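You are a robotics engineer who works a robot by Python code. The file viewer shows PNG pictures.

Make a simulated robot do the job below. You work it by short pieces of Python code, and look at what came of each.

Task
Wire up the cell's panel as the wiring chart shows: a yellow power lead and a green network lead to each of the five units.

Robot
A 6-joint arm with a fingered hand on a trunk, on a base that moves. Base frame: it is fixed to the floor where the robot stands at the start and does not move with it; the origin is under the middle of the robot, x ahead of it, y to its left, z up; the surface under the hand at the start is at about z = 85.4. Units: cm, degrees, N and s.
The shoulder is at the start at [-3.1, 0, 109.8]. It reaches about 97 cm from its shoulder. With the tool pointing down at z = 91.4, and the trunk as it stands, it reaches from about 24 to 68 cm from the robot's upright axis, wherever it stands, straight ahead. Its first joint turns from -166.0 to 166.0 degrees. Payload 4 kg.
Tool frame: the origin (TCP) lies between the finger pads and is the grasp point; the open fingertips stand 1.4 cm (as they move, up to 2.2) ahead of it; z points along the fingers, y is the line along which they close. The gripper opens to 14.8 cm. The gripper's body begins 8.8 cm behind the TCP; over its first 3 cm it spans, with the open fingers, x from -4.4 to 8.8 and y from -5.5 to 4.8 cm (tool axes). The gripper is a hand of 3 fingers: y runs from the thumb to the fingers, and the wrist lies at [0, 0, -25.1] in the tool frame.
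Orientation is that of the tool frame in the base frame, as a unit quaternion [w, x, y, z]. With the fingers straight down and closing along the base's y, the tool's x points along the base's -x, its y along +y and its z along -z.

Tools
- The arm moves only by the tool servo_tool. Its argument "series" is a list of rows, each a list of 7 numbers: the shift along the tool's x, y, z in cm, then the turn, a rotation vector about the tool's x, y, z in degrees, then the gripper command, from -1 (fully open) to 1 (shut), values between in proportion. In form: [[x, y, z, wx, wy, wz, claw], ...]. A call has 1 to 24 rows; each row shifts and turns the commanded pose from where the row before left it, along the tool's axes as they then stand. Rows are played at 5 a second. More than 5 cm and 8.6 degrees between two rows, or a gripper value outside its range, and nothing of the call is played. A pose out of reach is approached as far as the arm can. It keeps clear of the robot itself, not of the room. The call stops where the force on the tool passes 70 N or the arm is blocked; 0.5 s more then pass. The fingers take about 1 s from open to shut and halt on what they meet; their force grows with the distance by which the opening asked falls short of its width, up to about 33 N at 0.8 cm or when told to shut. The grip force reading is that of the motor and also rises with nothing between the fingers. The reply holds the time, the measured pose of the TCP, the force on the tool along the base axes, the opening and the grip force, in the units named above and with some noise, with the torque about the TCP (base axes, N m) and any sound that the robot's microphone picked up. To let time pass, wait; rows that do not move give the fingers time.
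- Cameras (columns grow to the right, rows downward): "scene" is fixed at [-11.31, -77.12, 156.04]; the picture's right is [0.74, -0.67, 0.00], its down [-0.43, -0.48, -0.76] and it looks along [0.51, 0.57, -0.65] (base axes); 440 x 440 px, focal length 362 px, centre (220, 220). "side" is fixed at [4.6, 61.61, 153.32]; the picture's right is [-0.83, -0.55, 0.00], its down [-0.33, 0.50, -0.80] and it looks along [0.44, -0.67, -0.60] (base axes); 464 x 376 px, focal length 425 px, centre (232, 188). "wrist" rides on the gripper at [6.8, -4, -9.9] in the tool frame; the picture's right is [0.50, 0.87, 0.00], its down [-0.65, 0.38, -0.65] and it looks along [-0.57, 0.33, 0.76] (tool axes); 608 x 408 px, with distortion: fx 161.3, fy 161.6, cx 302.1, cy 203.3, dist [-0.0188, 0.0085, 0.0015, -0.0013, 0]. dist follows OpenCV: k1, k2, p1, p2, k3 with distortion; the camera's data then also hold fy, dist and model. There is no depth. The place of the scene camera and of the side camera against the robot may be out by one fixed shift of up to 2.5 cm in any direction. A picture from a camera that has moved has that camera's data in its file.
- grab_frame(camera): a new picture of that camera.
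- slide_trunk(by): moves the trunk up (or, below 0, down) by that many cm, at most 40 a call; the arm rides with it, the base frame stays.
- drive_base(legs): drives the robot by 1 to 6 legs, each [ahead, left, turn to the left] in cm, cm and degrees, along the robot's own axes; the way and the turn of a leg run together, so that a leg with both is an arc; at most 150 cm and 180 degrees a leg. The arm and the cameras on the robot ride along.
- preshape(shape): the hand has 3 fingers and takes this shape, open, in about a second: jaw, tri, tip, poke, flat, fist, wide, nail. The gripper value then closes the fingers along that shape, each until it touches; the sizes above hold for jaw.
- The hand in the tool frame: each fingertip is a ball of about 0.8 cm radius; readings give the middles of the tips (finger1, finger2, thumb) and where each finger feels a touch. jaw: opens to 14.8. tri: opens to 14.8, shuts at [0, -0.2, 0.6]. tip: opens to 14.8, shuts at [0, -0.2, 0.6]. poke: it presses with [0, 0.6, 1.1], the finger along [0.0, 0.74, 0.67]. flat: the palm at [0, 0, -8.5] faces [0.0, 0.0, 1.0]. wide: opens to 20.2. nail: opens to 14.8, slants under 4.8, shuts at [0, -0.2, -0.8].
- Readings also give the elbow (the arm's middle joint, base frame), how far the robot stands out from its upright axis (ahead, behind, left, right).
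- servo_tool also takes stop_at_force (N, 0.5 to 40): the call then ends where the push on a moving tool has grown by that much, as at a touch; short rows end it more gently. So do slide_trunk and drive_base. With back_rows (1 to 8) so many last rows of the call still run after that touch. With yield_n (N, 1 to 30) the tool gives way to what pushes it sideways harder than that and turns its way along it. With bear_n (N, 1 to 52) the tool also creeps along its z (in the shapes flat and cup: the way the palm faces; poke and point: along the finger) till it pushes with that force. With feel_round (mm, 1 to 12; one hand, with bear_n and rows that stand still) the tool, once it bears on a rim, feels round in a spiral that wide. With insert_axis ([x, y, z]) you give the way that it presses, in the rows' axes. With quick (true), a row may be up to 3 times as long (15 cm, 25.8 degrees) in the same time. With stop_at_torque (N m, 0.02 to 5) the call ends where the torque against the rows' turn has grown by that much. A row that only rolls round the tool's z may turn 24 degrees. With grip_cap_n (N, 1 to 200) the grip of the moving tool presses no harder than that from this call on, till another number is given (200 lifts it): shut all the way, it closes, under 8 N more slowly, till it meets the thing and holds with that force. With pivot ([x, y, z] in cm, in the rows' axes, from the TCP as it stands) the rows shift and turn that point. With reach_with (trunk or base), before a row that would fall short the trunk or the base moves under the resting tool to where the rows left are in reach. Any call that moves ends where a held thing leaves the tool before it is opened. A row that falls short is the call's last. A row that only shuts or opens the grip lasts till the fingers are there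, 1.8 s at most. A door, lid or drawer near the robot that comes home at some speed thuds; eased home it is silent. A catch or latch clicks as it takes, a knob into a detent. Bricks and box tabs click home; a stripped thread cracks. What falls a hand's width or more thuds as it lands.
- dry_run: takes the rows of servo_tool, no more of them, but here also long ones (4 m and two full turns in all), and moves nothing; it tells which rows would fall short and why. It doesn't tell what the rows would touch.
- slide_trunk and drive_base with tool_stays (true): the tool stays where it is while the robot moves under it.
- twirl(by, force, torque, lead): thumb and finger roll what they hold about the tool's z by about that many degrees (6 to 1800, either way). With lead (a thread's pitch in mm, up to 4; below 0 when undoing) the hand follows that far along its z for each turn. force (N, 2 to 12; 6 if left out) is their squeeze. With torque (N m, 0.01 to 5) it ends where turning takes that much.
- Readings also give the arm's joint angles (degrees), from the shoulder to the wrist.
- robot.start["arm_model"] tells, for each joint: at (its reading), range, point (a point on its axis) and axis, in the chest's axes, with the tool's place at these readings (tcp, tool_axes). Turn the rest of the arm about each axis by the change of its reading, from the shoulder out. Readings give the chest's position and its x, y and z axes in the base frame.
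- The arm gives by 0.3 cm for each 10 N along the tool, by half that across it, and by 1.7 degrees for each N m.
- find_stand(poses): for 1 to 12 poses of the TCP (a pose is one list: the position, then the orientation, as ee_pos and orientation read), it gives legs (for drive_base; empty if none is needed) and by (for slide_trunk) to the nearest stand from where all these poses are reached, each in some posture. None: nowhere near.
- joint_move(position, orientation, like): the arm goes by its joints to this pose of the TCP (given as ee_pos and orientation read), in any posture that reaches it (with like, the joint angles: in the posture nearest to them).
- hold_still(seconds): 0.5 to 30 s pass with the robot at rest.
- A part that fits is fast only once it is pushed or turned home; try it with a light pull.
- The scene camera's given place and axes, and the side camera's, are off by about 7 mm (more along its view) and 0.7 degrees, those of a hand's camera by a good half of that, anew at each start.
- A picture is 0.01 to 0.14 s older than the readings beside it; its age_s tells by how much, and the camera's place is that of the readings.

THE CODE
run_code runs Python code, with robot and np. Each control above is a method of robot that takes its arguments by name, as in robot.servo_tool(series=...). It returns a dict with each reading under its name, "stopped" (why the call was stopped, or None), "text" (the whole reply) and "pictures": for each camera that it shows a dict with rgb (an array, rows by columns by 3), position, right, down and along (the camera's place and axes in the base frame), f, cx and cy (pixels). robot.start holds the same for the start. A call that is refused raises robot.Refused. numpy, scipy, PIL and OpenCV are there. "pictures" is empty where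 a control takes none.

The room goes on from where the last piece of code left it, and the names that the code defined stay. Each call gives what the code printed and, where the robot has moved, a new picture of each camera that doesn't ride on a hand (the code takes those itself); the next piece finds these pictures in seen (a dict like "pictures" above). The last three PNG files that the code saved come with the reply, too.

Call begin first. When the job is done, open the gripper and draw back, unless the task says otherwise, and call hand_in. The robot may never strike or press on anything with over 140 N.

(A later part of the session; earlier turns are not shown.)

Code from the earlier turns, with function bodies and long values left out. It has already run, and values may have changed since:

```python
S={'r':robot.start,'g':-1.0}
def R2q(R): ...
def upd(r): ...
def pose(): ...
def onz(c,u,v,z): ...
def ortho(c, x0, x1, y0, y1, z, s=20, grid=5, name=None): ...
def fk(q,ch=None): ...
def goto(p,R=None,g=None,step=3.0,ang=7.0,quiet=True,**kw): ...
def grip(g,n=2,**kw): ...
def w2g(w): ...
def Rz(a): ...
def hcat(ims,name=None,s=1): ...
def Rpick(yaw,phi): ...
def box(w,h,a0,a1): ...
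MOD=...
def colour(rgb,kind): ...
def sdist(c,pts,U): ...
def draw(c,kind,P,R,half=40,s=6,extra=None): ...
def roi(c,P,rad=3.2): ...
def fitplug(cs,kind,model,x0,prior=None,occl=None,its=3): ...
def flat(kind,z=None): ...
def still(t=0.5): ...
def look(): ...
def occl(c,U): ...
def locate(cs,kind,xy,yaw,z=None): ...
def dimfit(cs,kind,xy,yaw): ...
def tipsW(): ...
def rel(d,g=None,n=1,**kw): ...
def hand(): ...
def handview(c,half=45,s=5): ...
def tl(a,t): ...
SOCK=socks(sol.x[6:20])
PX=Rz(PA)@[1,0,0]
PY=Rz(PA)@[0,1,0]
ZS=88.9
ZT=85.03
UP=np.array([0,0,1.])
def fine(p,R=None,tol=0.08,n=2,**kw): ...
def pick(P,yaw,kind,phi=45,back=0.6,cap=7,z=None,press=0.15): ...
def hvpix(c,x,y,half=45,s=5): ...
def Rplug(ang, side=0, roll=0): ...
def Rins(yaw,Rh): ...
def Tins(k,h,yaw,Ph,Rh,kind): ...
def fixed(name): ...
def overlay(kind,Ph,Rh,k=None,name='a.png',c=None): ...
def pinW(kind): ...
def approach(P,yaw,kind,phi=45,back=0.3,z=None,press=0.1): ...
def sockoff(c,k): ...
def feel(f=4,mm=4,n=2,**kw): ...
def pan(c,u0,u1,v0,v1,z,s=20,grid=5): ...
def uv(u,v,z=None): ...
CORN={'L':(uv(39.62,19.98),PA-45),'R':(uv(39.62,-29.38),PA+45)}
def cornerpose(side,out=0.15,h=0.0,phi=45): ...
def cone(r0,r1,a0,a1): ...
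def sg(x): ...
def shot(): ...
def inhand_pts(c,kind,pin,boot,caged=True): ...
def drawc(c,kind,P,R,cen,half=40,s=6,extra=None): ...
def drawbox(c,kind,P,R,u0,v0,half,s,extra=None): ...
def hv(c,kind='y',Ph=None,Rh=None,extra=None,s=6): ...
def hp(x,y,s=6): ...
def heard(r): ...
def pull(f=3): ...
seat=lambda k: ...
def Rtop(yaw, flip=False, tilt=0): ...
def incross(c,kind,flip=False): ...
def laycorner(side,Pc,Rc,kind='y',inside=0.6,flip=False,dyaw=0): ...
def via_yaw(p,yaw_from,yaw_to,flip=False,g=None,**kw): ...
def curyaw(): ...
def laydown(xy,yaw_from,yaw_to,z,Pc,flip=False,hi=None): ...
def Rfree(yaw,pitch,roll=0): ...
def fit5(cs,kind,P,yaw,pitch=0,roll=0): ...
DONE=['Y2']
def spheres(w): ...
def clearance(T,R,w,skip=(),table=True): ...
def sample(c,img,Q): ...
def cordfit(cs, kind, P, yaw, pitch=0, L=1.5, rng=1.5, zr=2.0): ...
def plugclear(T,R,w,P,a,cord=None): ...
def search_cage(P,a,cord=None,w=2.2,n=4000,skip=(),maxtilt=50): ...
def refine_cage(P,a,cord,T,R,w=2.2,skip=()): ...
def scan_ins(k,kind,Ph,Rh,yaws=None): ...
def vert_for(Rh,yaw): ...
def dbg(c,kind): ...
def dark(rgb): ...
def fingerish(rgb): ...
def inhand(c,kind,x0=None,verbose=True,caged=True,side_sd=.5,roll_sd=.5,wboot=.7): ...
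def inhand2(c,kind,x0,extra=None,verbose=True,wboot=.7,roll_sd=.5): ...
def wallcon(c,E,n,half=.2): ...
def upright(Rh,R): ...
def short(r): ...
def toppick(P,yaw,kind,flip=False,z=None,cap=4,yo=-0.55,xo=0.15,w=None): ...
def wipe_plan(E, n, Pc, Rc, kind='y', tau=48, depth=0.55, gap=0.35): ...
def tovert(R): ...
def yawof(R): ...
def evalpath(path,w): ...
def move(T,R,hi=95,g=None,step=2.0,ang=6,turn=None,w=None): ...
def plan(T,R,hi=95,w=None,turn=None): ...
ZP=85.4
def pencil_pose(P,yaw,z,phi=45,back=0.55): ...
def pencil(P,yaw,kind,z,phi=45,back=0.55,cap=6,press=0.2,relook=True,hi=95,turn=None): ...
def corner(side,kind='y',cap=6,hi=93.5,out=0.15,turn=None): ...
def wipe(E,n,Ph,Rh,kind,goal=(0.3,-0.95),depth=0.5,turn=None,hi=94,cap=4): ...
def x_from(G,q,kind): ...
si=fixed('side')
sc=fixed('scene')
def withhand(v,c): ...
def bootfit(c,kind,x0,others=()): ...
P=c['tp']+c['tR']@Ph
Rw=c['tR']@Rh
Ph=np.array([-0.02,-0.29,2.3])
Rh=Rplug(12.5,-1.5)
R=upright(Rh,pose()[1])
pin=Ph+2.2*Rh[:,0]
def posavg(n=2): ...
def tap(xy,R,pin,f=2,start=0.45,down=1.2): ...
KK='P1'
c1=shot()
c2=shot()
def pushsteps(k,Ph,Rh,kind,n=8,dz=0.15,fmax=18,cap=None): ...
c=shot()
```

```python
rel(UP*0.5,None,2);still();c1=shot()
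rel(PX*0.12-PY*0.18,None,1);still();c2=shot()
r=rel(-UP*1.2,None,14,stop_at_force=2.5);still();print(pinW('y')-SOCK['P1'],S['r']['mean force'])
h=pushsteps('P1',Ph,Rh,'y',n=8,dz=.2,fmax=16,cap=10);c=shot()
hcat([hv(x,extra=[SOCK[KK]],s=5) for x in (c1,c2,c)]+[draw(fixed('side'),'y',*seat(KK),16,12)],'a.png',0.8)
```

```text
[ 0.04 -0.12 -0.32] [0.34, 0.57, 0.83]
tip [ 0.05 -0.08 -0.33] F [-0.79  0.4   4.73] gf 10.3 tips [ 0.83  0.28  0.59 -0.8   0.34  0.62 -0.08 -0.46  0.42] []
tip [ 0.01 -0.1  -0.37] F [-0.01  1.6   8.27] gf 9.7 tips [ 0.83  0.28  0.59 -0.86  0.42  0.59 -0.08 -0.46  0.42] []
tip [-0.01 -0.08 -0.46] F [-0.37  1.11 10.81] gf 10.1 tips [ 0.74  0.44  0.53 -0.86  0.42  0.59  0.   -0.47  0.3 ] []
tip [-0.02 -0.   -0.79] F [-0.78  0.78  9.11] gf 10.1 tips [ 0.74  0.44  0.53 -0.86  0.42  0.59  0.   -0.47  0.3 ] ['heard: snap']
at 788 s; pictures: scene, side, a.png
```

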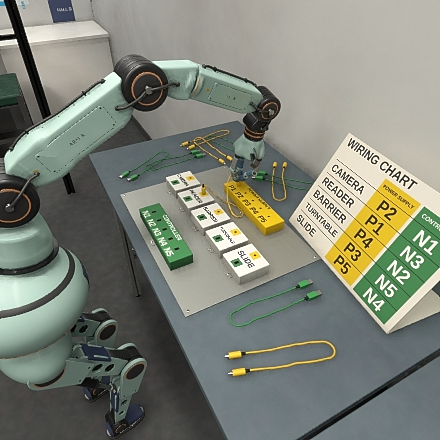

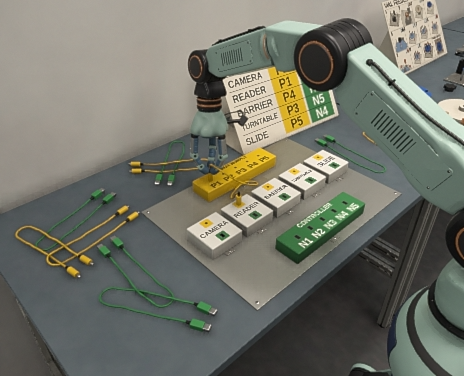

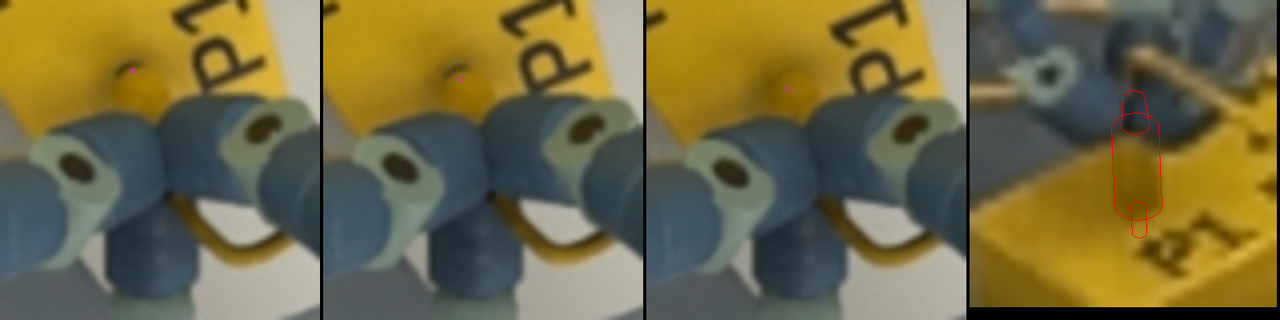

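```python
h=pushsteps('P1',Ph,Rh,'y',n=4,dz=.2,fmax=16)
r=rel(UP*0.9,None,6,stop_at_force=17);still();print(S['r']['mean force'],pinW('y')-SOCK['P1'])
grip(w2g(2.8),3);goto(pose()[0]+UP*6,step=1.5);DONE.append('P1')
def seatcheck(k,cs):
    kind='y' if k[0] in 'YP' else 'g';P,R=seat(k)
    return [draw(c,kind,P,R,22,9) for c in cs]
move(uv(55,13,96),Rtop(-20),g=w2g(8));c=look();si=fixed('side');sc=fixed('scene')
hcat(seatcheck('P1',[c,si,sc])+seatcheck('Y2',[c]),'a.png',0.85)
```

```text
tip [-0.13 -0.07 -0.99] F [-0.03  0.84 10.26] gf 9.7 tips [ 0.74  0.44  0.53 -0.86  0.42  0.59  0.   -0.47  0.3 ] []
tip [ 0.02 -0.07 -1.05] F [ 0.59  0.95 14.54] gf 9.7 tips [ 0.74  0.44  0.53 -0.86  0.42  0.59  0.   -0.47  0.3 ] []
tip [ 0.01 -0.07 -1.06] F [ 1.68 -0.44 16.94] gf 9.5 tips [ 0.74  0.44  0.53 -0.86  0.42  0.59  0.   -0.47  0.3 ] []
[-0.1, -0.18, 2.4] [ 0.01 -0.07 -1.03]
at 807 s; pictures: scene, side, a.png
```

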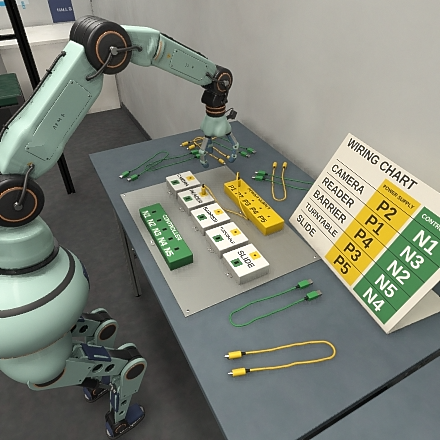

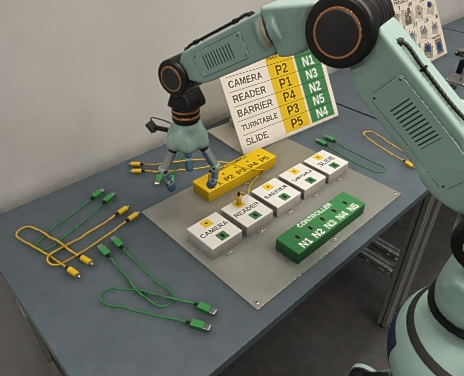

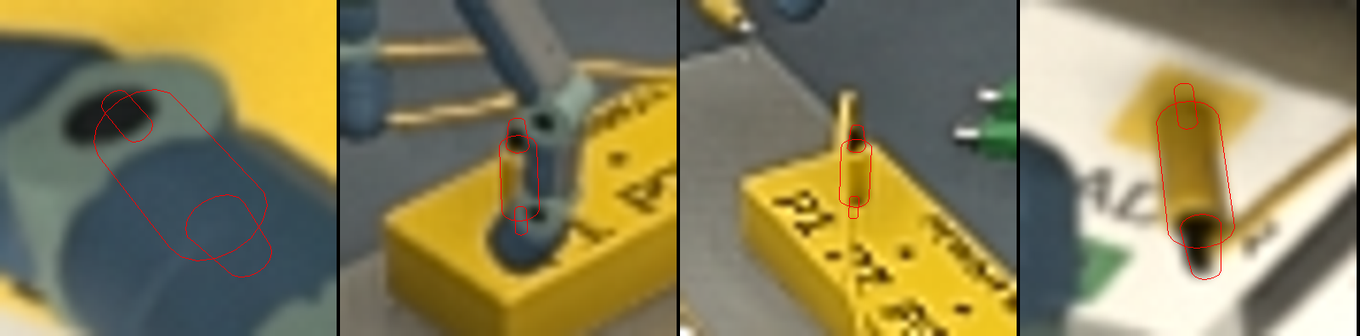

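```python
move([60,14,102],Rtop(150),g=-1);cA=look();move([60,-8,102],Rtop(150));cB=look()
hcat([ortho(cA,55,95,0,40,85.6,16,5),ortho(cB,55,95,-30,10,85.6,16,5)],'a.png')
def fs(T,R): 
    r=robot.find_stand(poses=[[float(x) for x in T]+R2q(R)]);print(np.round(T,1),r['text'][:300])
fs(*pencil_pose([68,9.5,85.6],-95,ZT));fs(*pencil_pose([72,9,85.6],-95,ZT));fs(*pencil_pose([82,-5,85.6],40,ZT));fs([78,8,86.5],Rtop(-90));fs([82,8,86.5],Rtop(-90))
```

```text
[68.1 10.1 86.6] legs: [[22.5, 7.5, 0.0]]
by: -10.0
[72.1  9.6 86.6] legs: [[22.5, 15.0, 0.0]]
by: -10.0
[81.6 -5.4 86.6] legs: [[15.0, -7.5, 0.0]]
by: -10.0
[78.   8.  86.5] legs: [[22.5, 15.0, 0.0]]
by: -10.0
[82.   8.  86.5] legs: [[30.0, 7.5, 0.0], [0.0, 0.0, 60.0]]
by: -20.0
at 820 s; pictures: scene, side, a.png
```

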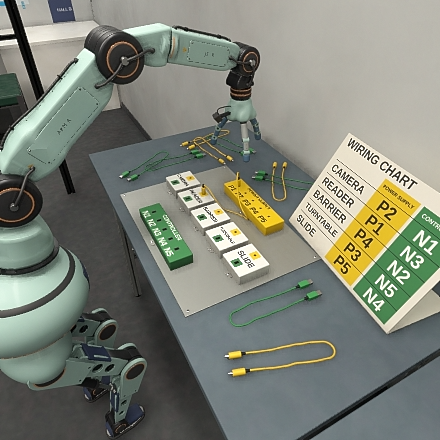

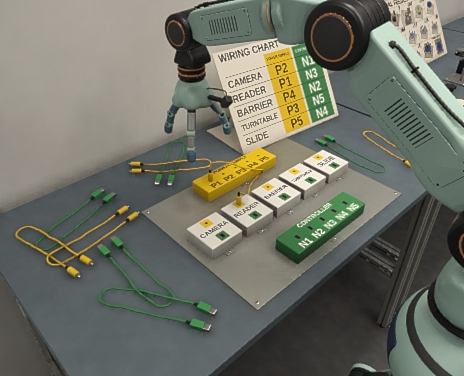

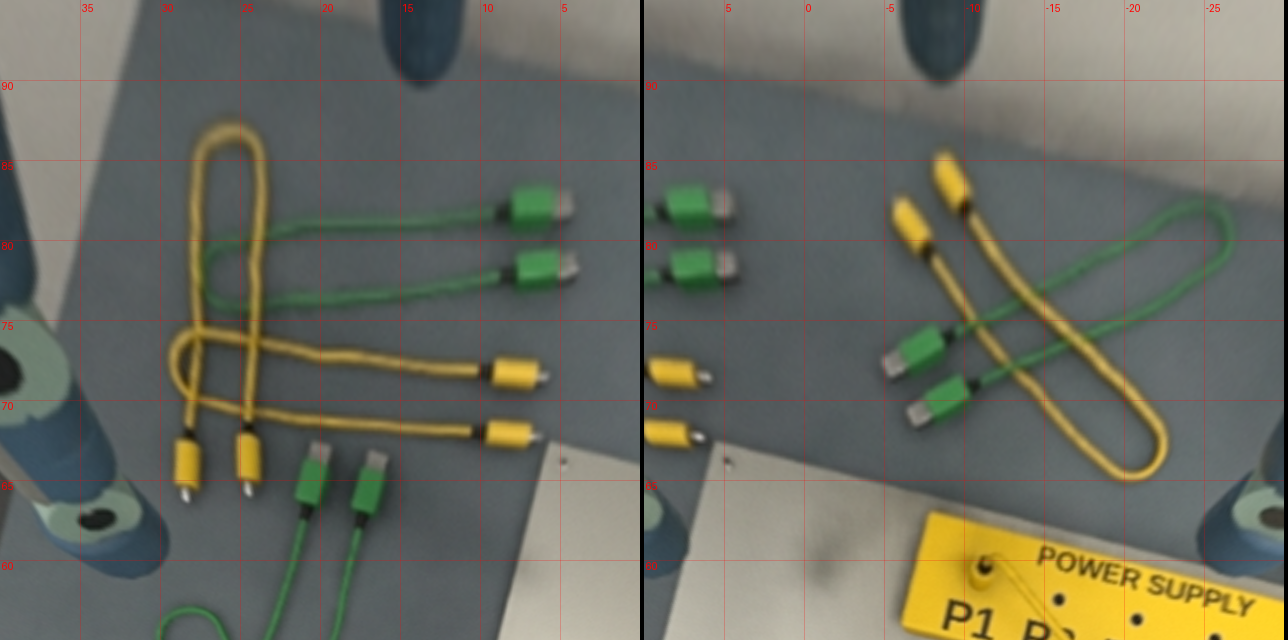

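```python
goto([50,0,104],Rtop(150),g=w2g(4))
for by in (-8,-8):
    r=upd(robot.slide_trunk(by=by,tool_stays=True,stop_at_force=10));print(r['chest position'],r['chest axes'][0],r['stands out'],r['trunk travel left (down, up)'],r['stopped'],fk(r['joint angles'])[2][1])
```

```text
[-6.7, -0.02, 102.66] [0.9819, 0.0, -0.1892] [56.7, 31.4, 35.4, 26.0] [-17.0, 14.7] None [ -3.75  -0.02 102.09]
[-5.96, -0.03, 94.71] [0.9757, 0.0, -0.2193] [56.6, 31.7, 35.4, 26.0] [-9.0, 22.7] None [-3.03 -0.03 94.05]
at 833 s; pictures: scene, side
```

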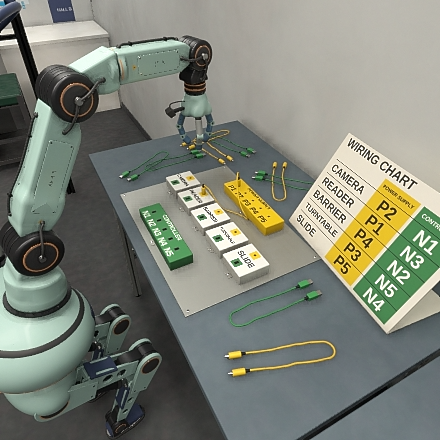

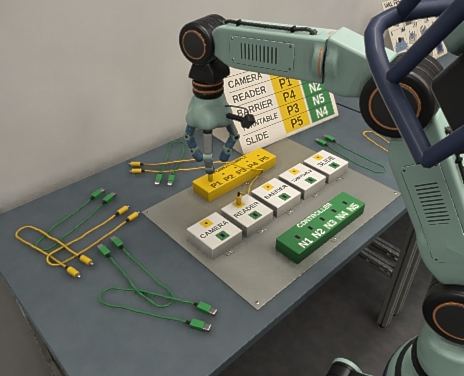

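```python
print('pole foot',onz(sc,215/3,580/3,0),'table leg',onz(sc,415/3,888/3,0),'feet',onz(sc,380/3,1280/3,0),onz(sc,285/3,1190/3,0))
r=upd(robot.slide_trunk(by=14,tool_stays=True,stop_at_force=10));print(r['chest position'],r['trunk travel left (down, up)'],r['stopped'])
d=PY*18
r=upd(robot.drive_base(legs=[[float(d[0]),float(d[1]),0]],stop_at_force=15));print(r['robot x, y, heading'],r['stopped'],r['ee_pos'])
move([47,4,99],Rtop(140),g=w2g(10));c=look()
for k in ('Y1','G1','G2','G3','Y3'): print(k,sockoff(c,k))
```

```text
pole foot [ 52.1  154.46   0.  ] table leg [37.81 41.23  0.  ] feet [ -0.68 -11.31   0.  ] [-4.51  7.95  0.  ]
[-6.36, -0.08, 108.14] [-23.0, 8.7] None
[4.64, 17.11, 0.2] None [54.37, 16.91, 103.95]
Y1 [-0.01 -0.08  0.  ]
G1 [ 0.01 -0.08  0.  ]
G2 [ 0.01 -0.06  0.  ]
G3 [ 0.02 -0.06  0.  ]
Y3 [ 0.01 -0.06  0.  ]
at 848 s; pictures: scene, side
```

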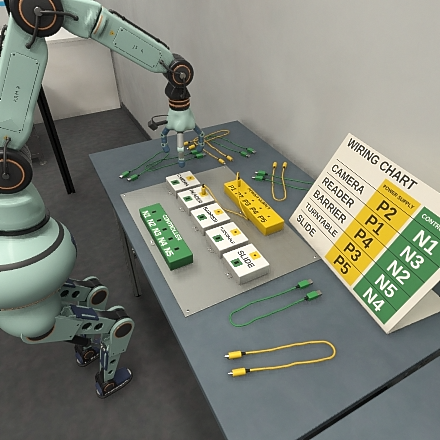

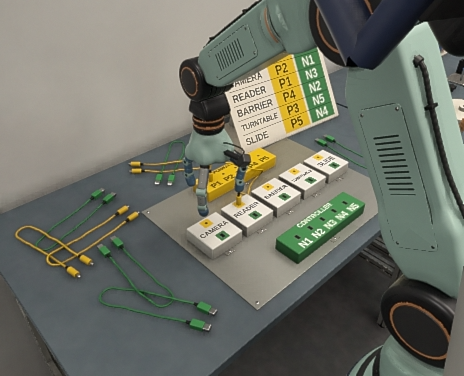

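```python
P,yaw=locate([cA],'y',[68,8.2],-92)
ok=pencil(P,yaw,'y',ZT,back=0.45);print(ok,S['r']['joint angles'])
```

```text
plug [67.82  8.34 85.63] yaw -92.4 rms 0.186
clear [(-0.03, 'table', 'f1.0'), (1.77, 'panel', 'f3.0tip')]
plug [68.04  8.33 85.63] yaw -92.8 rms 0.125
down [0.9  0.88 2.68] [[0.99, 1.28, 1.56], [-1.07, 1.12, 1.53], None]
tips [[1.0, 0.49, 0.59], [-1.15, 0.56, 0.59], [0.0, -0.65, 0.41]] w 0.67 gf 5.7 F [0.4, -0.38, -0.1] {'touch': [[0.63, 0.46, 0.69], [-0.65, 0.62, 0.57], [0.02, -0.22, 0.86]]} None
True [-8.2, 57.6, 0.0, 50.1, -46.7, 78.6, -62.9]
at 863 s; pictures: scene, side, a.png
```

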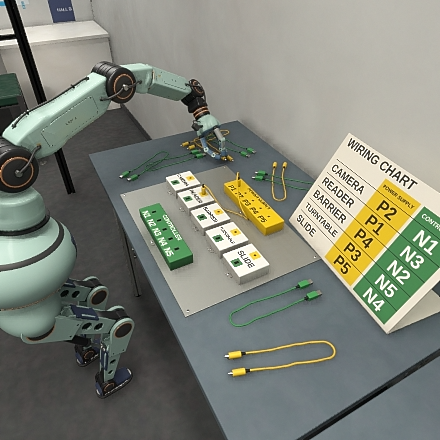

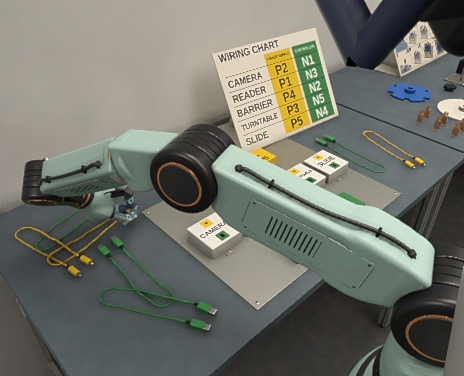

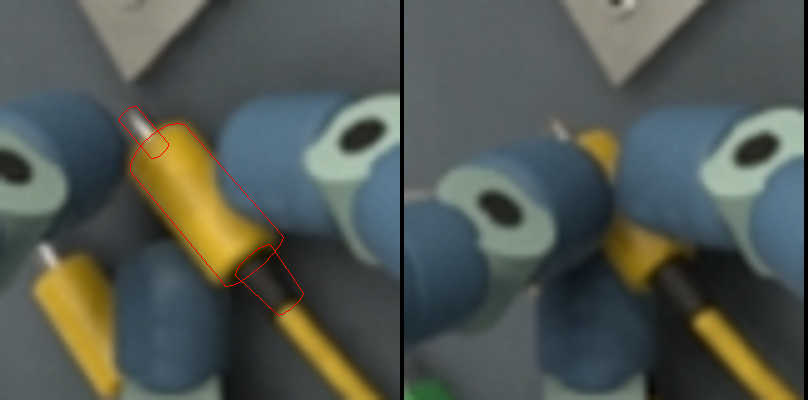

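```python
def corner(side,kind='y',cap=6,hi=93,out=0.15,turn=None):
    C,cy=CORN[side];T,Rc=cornerpose(side,out=out,h=0.5);w1=1.5 if kind=='y' else 1.85
    print('clear',clearance(T-UP*1.2,Rc,w1))
    move(T+UP*1.2,Rc,hi,turn=turn,step=1.8,ang=5);T,Rc=cornerpose(side,out=out,h=0.5);fine(T,Rc,step=1,n=1);t=S['r'].get('touch')
    if not(t and t[0] and t[1]): print('LOST');hand();return False
    r=rel([0,0,-0.8],None,6,stop_at_force=2.5);c1=shot();print('on corner',Rz(cy).T@(tipsW()[:2].mean(0)-C))
    R=pose()[1];dn=lambda d,g:[float(v) for v in R.T@(-UP*d)]+[0,0,0,g]
    r=upd(robot.servo_tool(series=[dn(.35,1),dn(.3,w2g(w1)),dn(.1,w2g(w1)),dn(0,w2g(w1))]));S['g']=w2g(w1)
    c2=shot();print('sunk',(tipsW()-C)[:,2],r.get('touch'),r['contact_force'],r['stopped'])
    if not (r.get('touch') and r['touch'][2]):
        r=rel([0,0,-0.45],None,4,stop_at_force=2.5);print('sunk more',(tipsW()-C)[:,2],r.get('touch'))
    grip(1,3,grip_cap_n=cap);still();hand()
    rel(UP*1.5,None,3);rel(UP*0.8-Rz(cy)[:,0]*1.5,None,2);still();hand();c3=shot()
    S['ims']=[hv(c1,extra=[C],s=4),hv(c2,extra=[C],s=4)];S['c']=c3
    t=S['r'].get('touch');return bool(t and all(t))
def multistart(c,kind,starts=([0,-.2,1.0,3.5,0,0],[-.3,-.4,1.2,4.5,-2,0],[.3,-.3,1.1,4,2,0])):
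    best=None
    import io,contextlib
    for x0 in starts:
        buf=io.StringIO()
        with contextlib.redirect_stdout(buf): o=inhand2(c,kind,x0)
        s=buf.getvalue();e=float(s.split('rms')[1].split()[0])
        if best is None or e<best[0]: best=(e,s,o)
    print(best[1].strip());return best[2]
goto(pose()[0]+[-2,-5,2],step=1.5)
if corner('L'):
    c3=S['c'];Ph,Rh,xh=multistart(c3,'y');hcat(S['ims']+[hv(c3,'y',Ph,Rh)],'a.png')
else: hcat(S.get('ims',[])+[hv(shot())],'a.png')
```

```text
clear [(0.4, 'unit1', 'f2.0tip'), (2.71, 'panel', 'f1.0tip')]
goto: err 11.21 cm 15.8 deg pos [53.96, 6.81, 92.95] F [0.0, -1.0, 0.2] w 0.65 gf 5.9 q [-8.4, 26.1, 0.0, 107.0, -63.7, 53.3, -49.1] stop: stopped in row 9: the held thing left the tool; the commanded pose is now the measured one
Traceback (most recent call last):
  File "code98", line 27, in <module>
    if corner('L'):
       ~~~~~~^^^^^
  File "code98", line 5, in corner
    move(T+UP*1.2,Rc,hi,turn=turn,step=1.8,ang=5);T,Rc=cornerpose(side,out=out,h=0.5);fine(T,Rc,step=1,n=1);t=S['r'].get('touch')
    ~~~~^^^^^^^^^^^^^^^^^^^^^^^^^^^^^^^^^^^^^^^^^
  File "code82", line 40, in move
    if r['stopped']: raise Exception(r['stopped'])
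                     ^^^^^^^^^^^^^^^^^^^^^^^^^^^^^
Exception: stopped in row 9: the held thing left the tool; the commanded pose is now the measured one
at 868 s; pictures: scene, side
```

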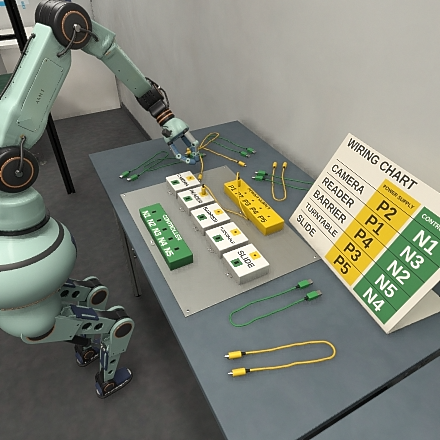

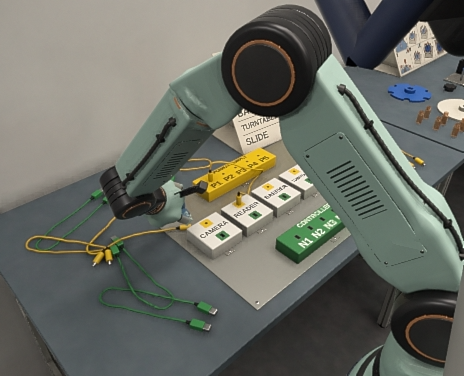

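```python
grip(w2g(3),2);move([54,10,104],Rtop(170),g=-1,hi=98);cA=look();move([60,14,102],Rtop(100));cB=look()
hcat([ortho(cA,45,88,-12,36,85.7,15,5),ortho(cB,45,88,-12,36,85.7,15,5)],'a.png')
```

```text
at 876 s; pictures: scene, side, a.png
```

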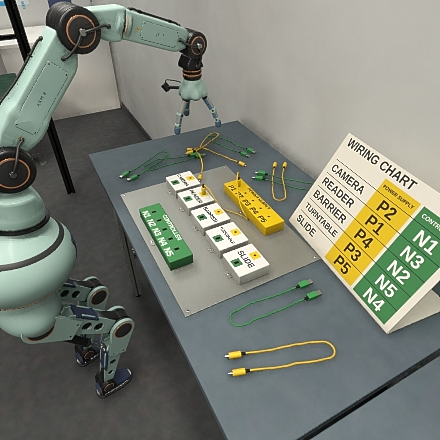

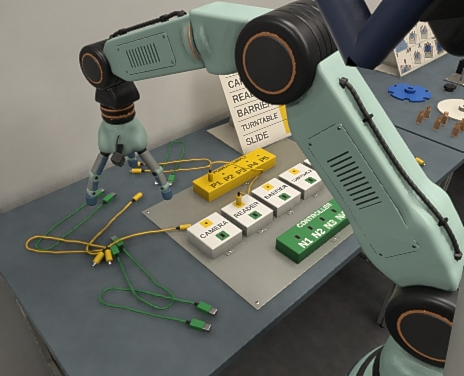

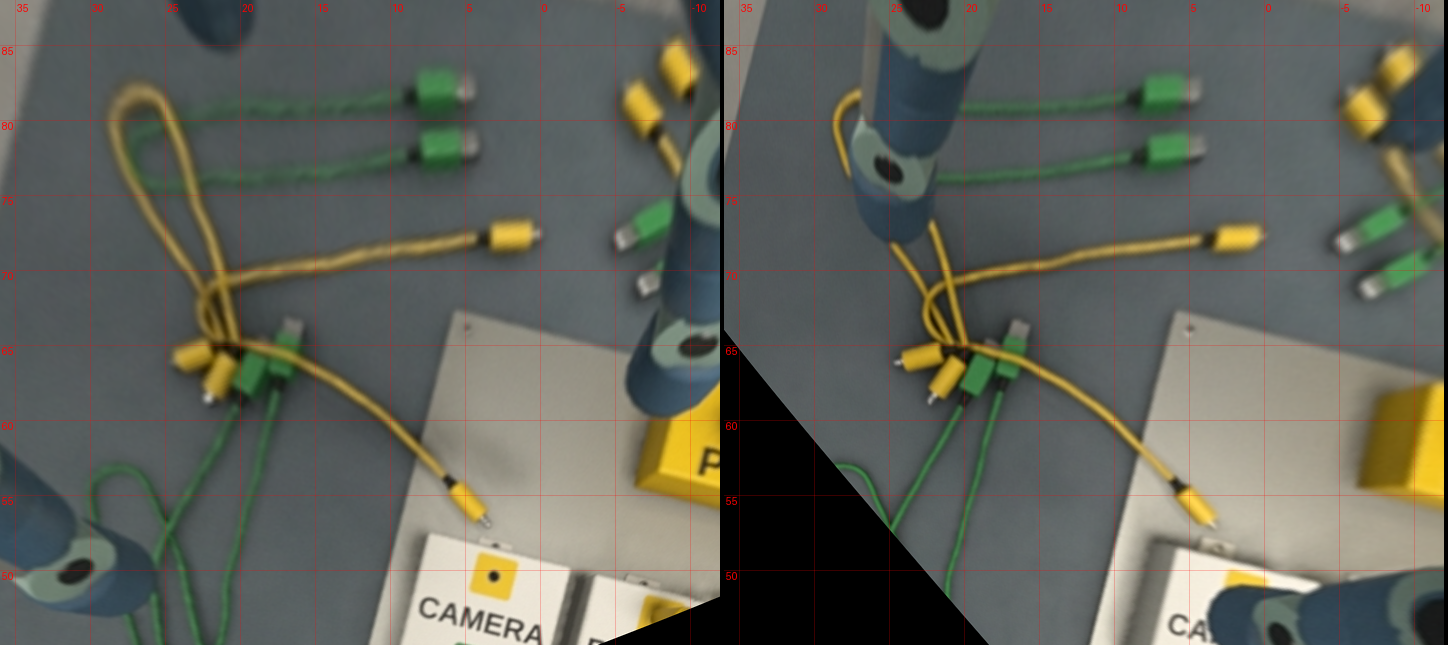

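```python
move([62,22,93],Rtop(170),g=w2g(12),hi=96);c1=look();move([63,22,92],Rtop(60),hi=94);c2=look()
hcat([ortho(x,58,73,13,28,85.8,44,5) for x in (c1,c2)],'a.png')
```

```text
goto: err 0.43 cm 0.2 deg pos [62.8, 22.04, 92.38] F [0.6, 0.7, 1.3] w 11.96 gf 0.0 q [-4.8, 37.1, 0.0, 71.9, -0.8, 61.3, 35.3] stop: None
at 887 s; pictures: scene, side, a.png
```

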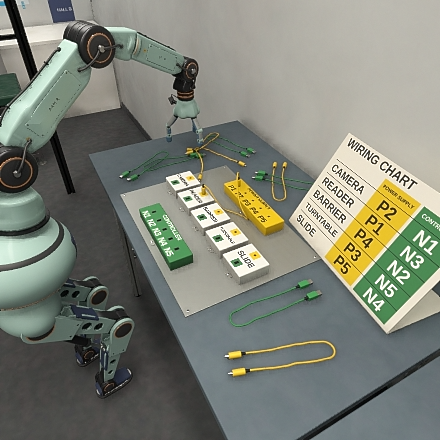

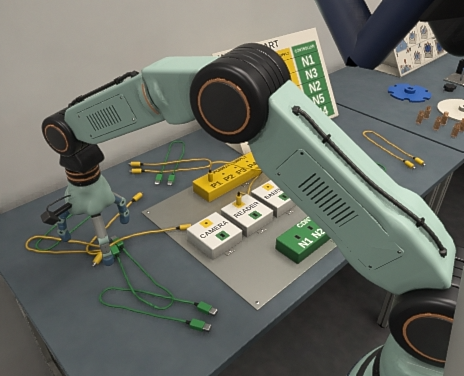

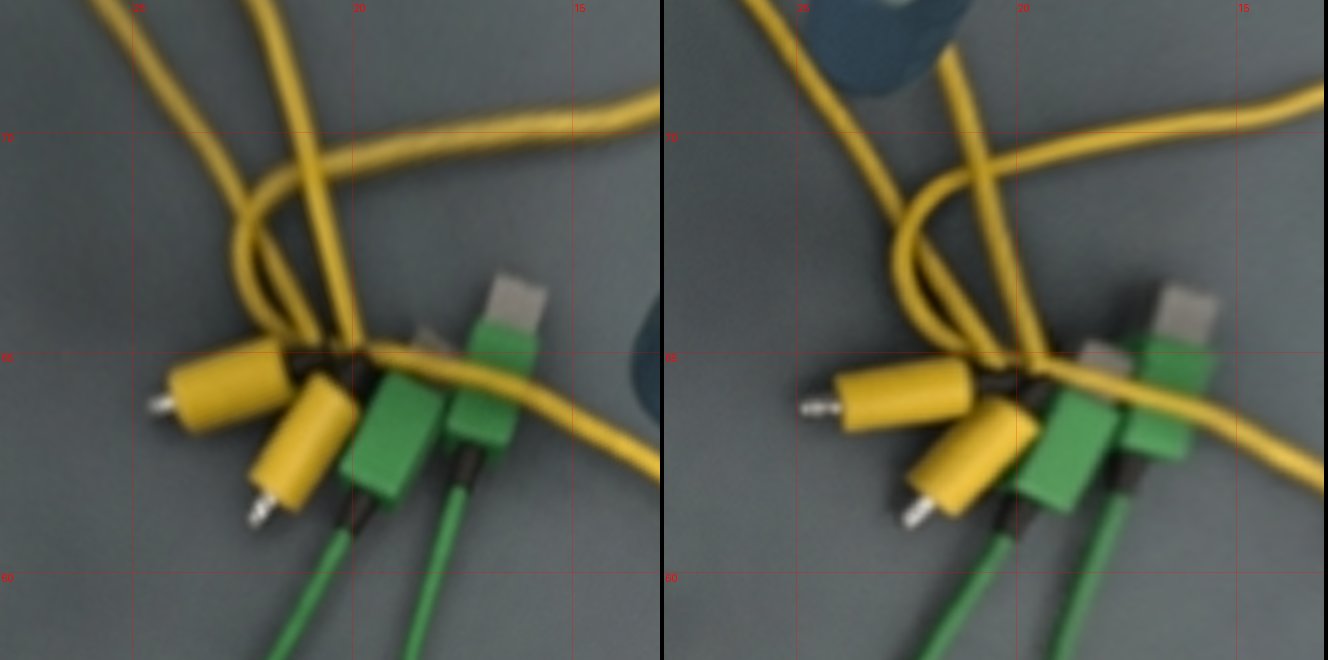

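```python
def cordpinch(Q,yaw,z,phi=60,cap=8,hi=95,w=1.8):
    R=Rpick(yaw,phi);G=np.array([Q[0],Q[1],z+0.88])-Rz(yaw)[:,0]*0.2;T=G-R@[0,0.5,0.6]
    move(T+UP*2.5,R,hi,g=w2g(w),w=w);fine(T+UP*1.2,R,n=1);c=shot()
    r=rel(-UP*1.6,None,8,stop_at_force=3);print('down',tipsW()[:,2]-z,r.get('touch'))
    grip(w2g(0.9),2);r=rel(-UP*0.5,None,4,stop_at_force=3);rel(-UP*0.1);grip(1,3,grip_cap_n=cap);still();hand();return c
Q,cy,cp=cordfit([c1,c2],'y',np.array([72.6,25.5,85.3]),34,rng=0.8,zr=0.4)
c=cordpinch(Q,cy,ZT)
a=Rz(20)[:,0];rel(UP*0.25);rel(a*3,None,4);still();hand();c3=shot();rel(a*3.5,None,4);still();hand();c4=shot()
hcat([hv(c,extra=[Q],s=4)]+[ortho(x,60,82,14,34,85.6,20,5) for x in (c3,c4)],'a.png')
```

```text
cord [72.87 25.1  84.67] uv [64.41 42.32] yaw 35 pitch -1 score 0.94
down [0.87 0.86 2.2 ] [[1.09, 1.1, 1.52], [-1.08, 1.07, 1.43], None]
tips [[0.47, 0.49, 0.84], [-0.61, 0.39, 0.8], [-0.01, -0.63, 0.81]] w 0.01 gf 7.5 F [-0.89, 0.16, 4.58] {} None
tips [[0.47, 0.49, 0.84], [-0.51, 0.37, 0.89], [0.07, -0.5, 0.83]] w 0.01 gf 8.5 F [-0.3, 0.23, 0.22] {} None
tips [[0.47, 0.49, 0.84], [-0.51, 0.37, 0.89], [0.07, -0.5, 0.83]] w 0.01 gf 8.5 F [-0.94, -0.68, 2.54] {} None
at 912 s; pictures: scene, side, a.png
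```

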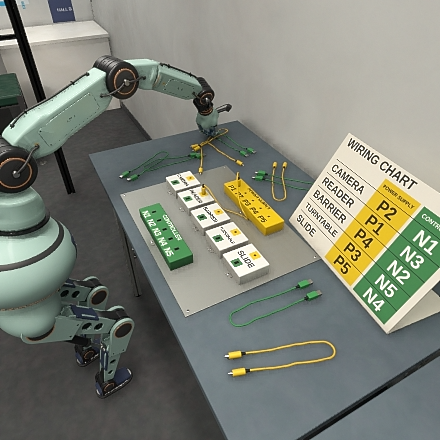

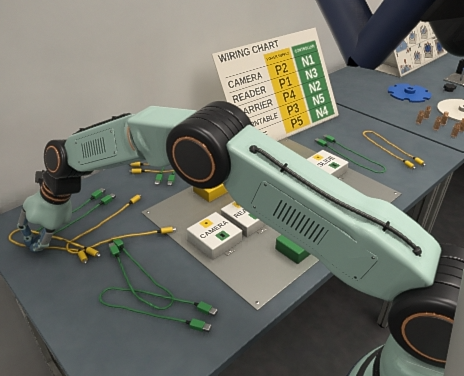

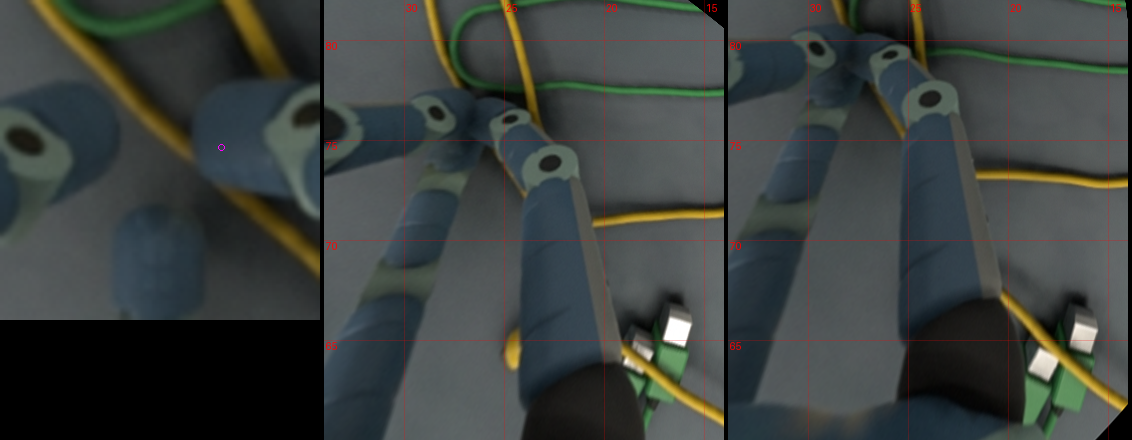

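```python
grip(w2g(2),2);rel(UP*4,None,3);move([66,24,92],Rtop(170),g=w2g(12),hi=93,w=12);c1=look();move([66,23,92],Rtop(70),hi=92);c2=look()
hcat([ortho(x,61,79,15,32,85.8,36,5) for x in (c1,c2)],'a.png')
```

```text
at 938 s; pictures: scene, side, a.png
```

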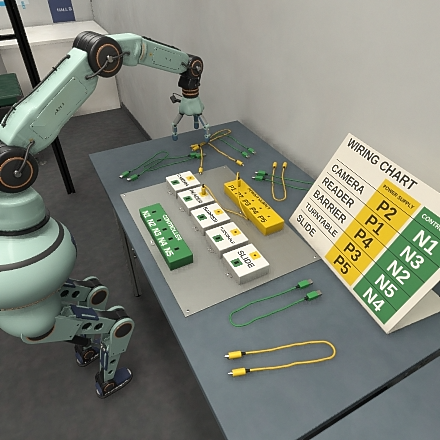

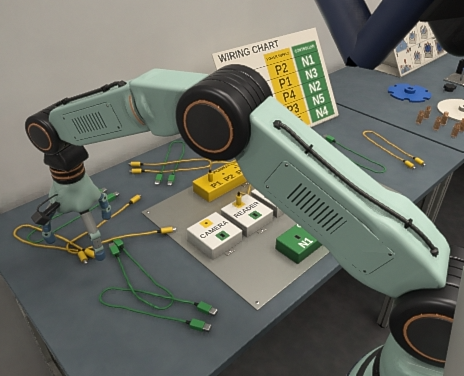

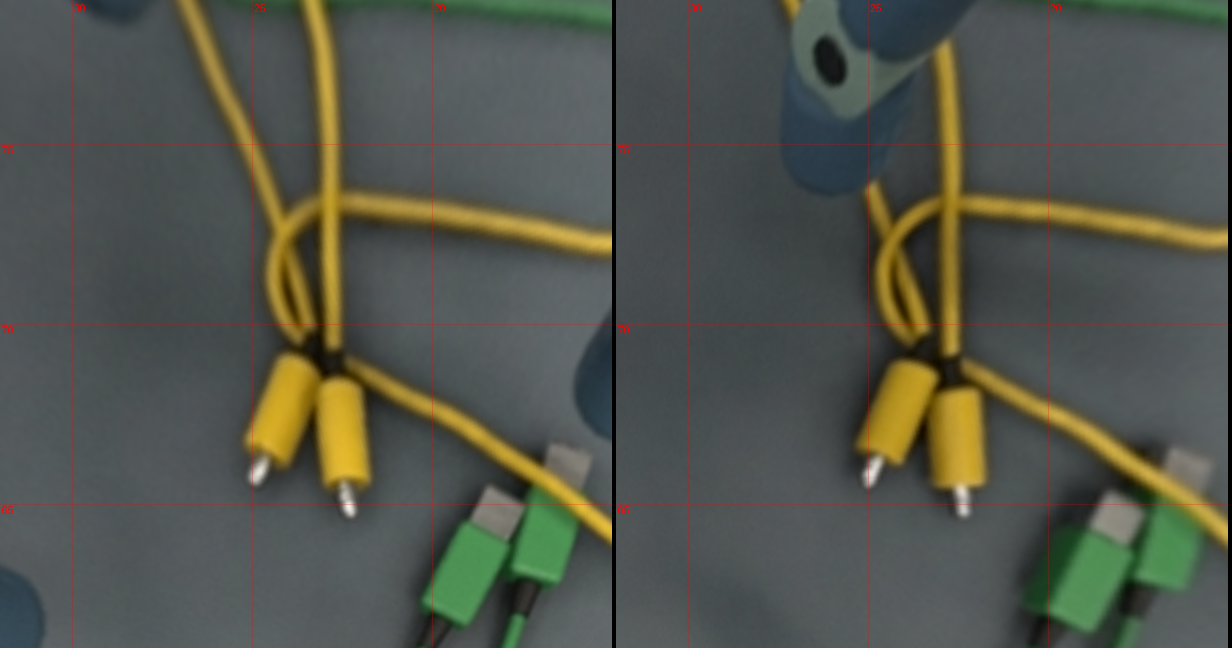

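```python
def toppick(P,yaw,kind,flip=False,z=None,cap=5,yo=-0.6,xo=0.0,w=None,slide=0,tilt=0,hi=94,turn=None,maxz=1.15):
    z=ZT if z is None else z;w=w or (2.4 if kind=='y' else 2.7)
    R=Rtop(yaw,flip,tilt);a=Rz(yaw)[:,0];T=np.array([P[0],P[1],z+.87])-R@[-xo if flip else xo,yo,.6]
    move(T+a*slide+UP*3,R,hi,g=w2g(w),w=w,turn=turn);fine(T+a*slide+UP*1.3,R,stop_at_force=4,n=1);S['c0']=shot()
    r=rel([0,0,-1.5],None,8,stop_at_force=3)
    if slide:
        rel(UP*0.15);rel(-a*slide,None,8,stop_at_force=4);r=rel(-UP*.4,None,3,stop_at_force=3)
    still();tz=tipsW()[:,2]-z;print('down',tz,S['r'].get('touch'))
    if tz.max()>maxz: print('NOT DOWN');return False
    grip(1,3,grip_cap_n=cap);rel(UP*1.5,None,3);still();hand();t=S['r'].get('touch');return bool(t and t[2] and (t[0] or t[1]))
def laydown(xy,yaw,z,Pc,flip=False,hi=92,turn=None,tilt=0):
    R=Rtop(yaw,flip,tilt);T=np.array([xy[0],xy[1],z+.87])-R@[Pc[0],Pc[1],.6]
    move(T+UP*1.0,R,hi,turn=turn,step=1.5,ang=6);r=rel([0,0,-1.4],None,8,stop_at_force=2);print('laid: tips',tipsW()[:,2]-z,r.get('touch'))
    grip(w2g(2.2),3);grip(w2g(3.0),1);rel([0,0,4],None,3)
PR,yR=locate([c1,c2],'y',[67,22.5],183);PL,yL=locate([c1,c2],'y',[67.6,24.2],157)
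if toppick(PR,yR,'y',flip=True,slide=2.0,w=2.0,yo=-0.55,hi=92):
    c3=shot();laydown([65,29.5],170,ZT,[0,-.45,.85],flip=True,hi=90.5)
    move([65,26,92],Rtop(-30),g=w2g(11),hi=92,w=11);c1=look()
    hcat([hv(c3,s=4),ortho(c1,60,80,15,35,85.8,25,5)],'a.png')
else: hcat([hv(S['c0']),hv(shot())],'a.png')
```

```text
plug [67.09 22.67 85.63] yaw 194.0 rms 0.490
plug [67.68 24.01 85.63] yaw 153.4 rms 0.423
down [1.17 1.2  1.31] None
NOT DOWN
at 950 s; pictures: scene, side, a.png
```

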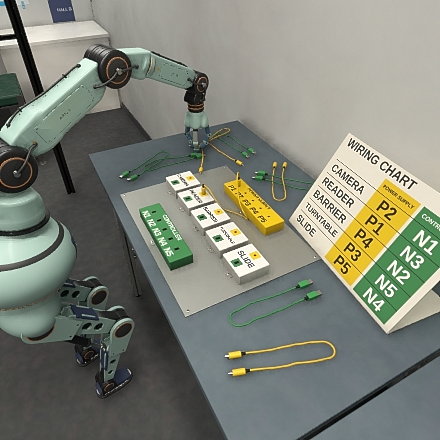

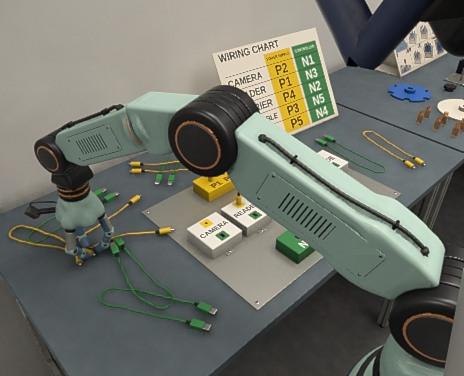

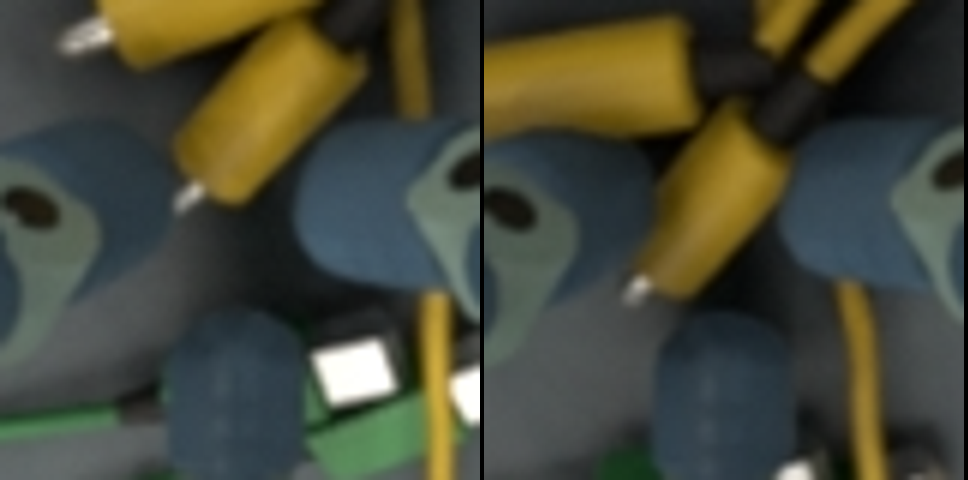

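```python
r=rel(-UP*.6,None,5,stop_at_force=4);print(tipsW()[:,2]-ZT,r.get('touch'))
grip(1,3,grip_cap_n=5);rel(UP*1.5,None,3);still();hand();t=S['r'].get('touch');c3=shot();ims=[hv(c3,s=4)]
if t and t[2] and (t[0] or t[1]):
    laydown([65,29.5],170,ZT,[0,-.45,.85],flip=True,hi=90.5)
    move([65,26,92],Rtop(-30),g=w2g(11),hi=92,w=11);c1=look();ims.append(ortho(c1,60,80,15,35,85.8,25,5))
hcat(ims,'a.png')
```

```text
[1.18 1.25 1.36] None
tips [[0.64, 0.24, 0.7], [-0.57, 0.34, 0.72], [0.04, -0.81, 0.67]] w 0.01 gf 5.1 F [-0.06, 0.1, 0.33] {} None
at 955 s; pictures: scene, side, a.png
```

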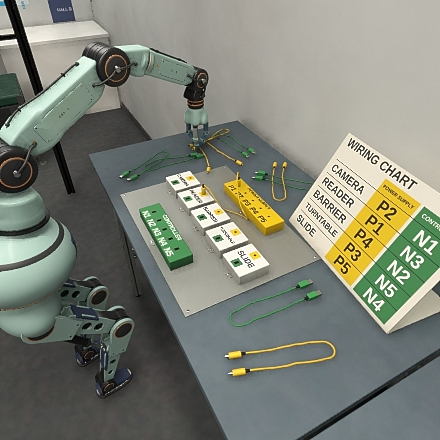

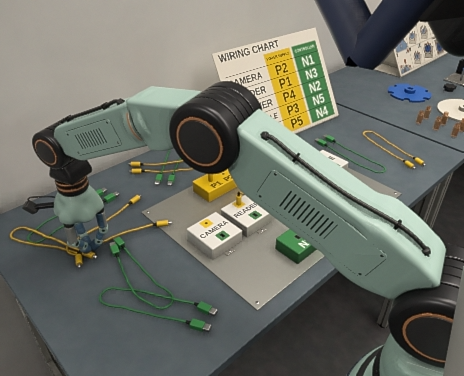

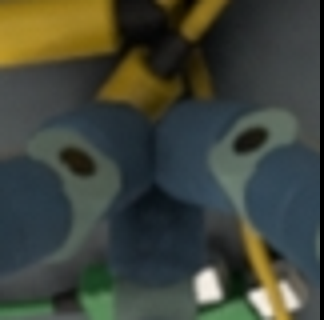

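```python
grip(w2g(3),1);move([65,25,92],Rtop(-10),g=w2g(11),hi=92,w=11);c1=look();move([65,24,92],Rtop(80),hi=92);c2=look()
hcat([ortho(x,62,79,16,32,85.7,32,5) for x in (c1,c2)],'a.png')
```

```text
at 962 s; pictures: scene, side, a.png
```

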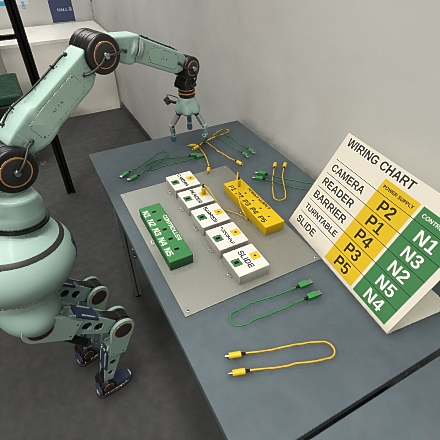

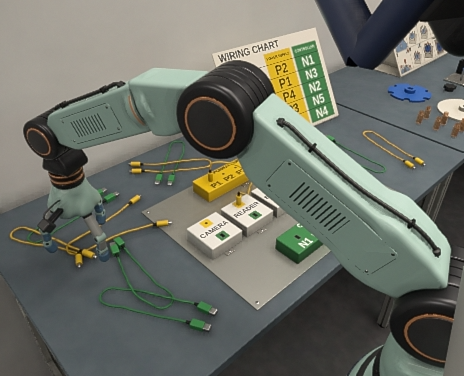

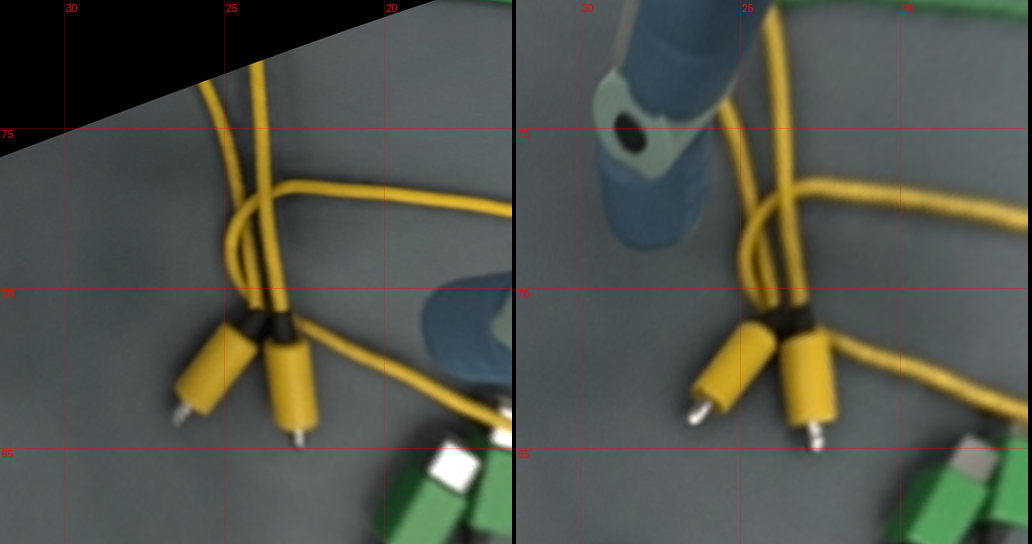

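```python
P=np.array([67.05,22.85,85.7])
ok=pencil(P,6,'y',ZT,phi=52,back=0.55,cap=6,relook=False,hi=92);print(ok)
if ok:
    p,R=pose();rel(UP*1.5,None,3);goto(pose()[0]+[-1.5,7.5,0],step=.8);r=rel(-UP*4.2,None,14,stop_at_force=2.5);hand()
    grip(w2g(2.4),2);rel(UP*4,None,3)
    move([65,26,92],Rtop(80),g=w2g(11),hi=92,w=11);c1=look();ortho(c1,60,80,15,35,85.8,25,5).save('b.png')
```

```text
clear [(0.1, 'table', 'f1.0'), (9.4, 'panel', 'f1.2')]
no path [None, None, None, None, None, None, None, None]
Traceback (most recent call last):
  File "code106", line 3, in <module>
    ok=pencil(P,6,'y',ZT,phi=52,back=0.55,cap=6,relook=False,hi=92);print(ok)
  File "code84", line 8, in pencil
    move(T+UP*5,R,hi,g=w2g(5.5),w=5.5,turn=turn);c=look();ims=[]
    ~~~~^^^^^^^^^^^^^^^^^^^^^^^^^^^^^^^^^^^^^^^^
  File "code82", line 35, in move
    if path is None: raise Exception('no path')
                     ^^^^^^^^^^^^^^^^^^^^^^^^^^
Exception: no path
at 962 s; pictures: none, as the robot has not moved
```

```python
def pencil(P,yaw,kind,z,phi=45,back=0.55,cap=6,press=0.2,relook=True,hi=95,turn=None,var=0):
    Rv=Rz(-120) if var else np.eye(3);low=[1,2] if var else [0,1]
    T,R=pencil_pose(P,yaw,z,phi,back);R=R@Rv;w1=1.75 if kind=='y' else 2.1
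    print('clear',clearance(T,R,w1+.6,skip=('panel',) if abs(z-ZP)<.1 else (),table=False))
    move(T+UP*5,R,hi,g=w2g(5.5),w=5.5,turn=turn);c=look();ims=[]
    if relook:
        P2,y2=locate([c],kind,P,yaw,z)
        if np.linalg.norm(P2-P)<0.7 and abs(y2-yaw)<10: P=(P+P2)/2;yaw=(yaw+y2)/2
        else: print('views disagree');draw(c,kind,P,Rz(yaw),40,5).save('a.png');return False
    T,R=pencil_pose(P,yaw,z,phi,back);R=R@Rv
    goto(T+UP*2.5,R,g=w2g(w1+0.6));fine(T+UP*1.2,R,stop_at_force=4)
    goto(T+UP*0.75,R);grip(w2g(w1),3)
    r=rel([0,0,-1.2],None,8,stop_at_force=3.5);still();tz=tipsW()[:,2]-z;print('down',tz,S['r'].get('touch'))
    ims.append(draw(shot(),kind,P,Rz(yaw),40,4))
    if max(tz[low])>1.05: print('NOT DOWN');hcat(ims,'a.png');return False
    rel([0,0,-press],None,1);grip(1,3,grip_cap_n=cap);rel([0,0,2],None,4);still();hand();S['c']=shot();ims.append(hv(S['c'],s=4));hcat(ims,'a.png')
    t=S['r'].get('touch');return bool(t and t[low[0]] and t[low[1]])
ok=pencil(P,6,'y',ZT,phi=58,back=0.55,cap=6,relook=False,hi=92,var=1);print(ok)
if ok:
    p,R=pose();rel(UP*1.5,None,3);goto(pose()[0]+[-1.5,7.5,0],step=.8);r=rel(-UP*4.2,None,14,stop_at_force=2.5);hand()
    grip(w2g(2.4),2);rel(UP*4,None,3)
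    move([65,26,92],Rtop(80),g=w2g(11),hi=92,w=11);c1=look();ortho(c1,60,80,15,35,85.8,25,5).save('b.png')
```

```text
clear [(9.64, 'panel', 'f2.2'), (13.42, 'unit1', 'f2.2')]
down [2.3  1.05 0.95] [None, None, [-0.51, -1.85, 1.31]]
NOT DOWN
False
at 974 s; pictures: scene, side, a.png
```

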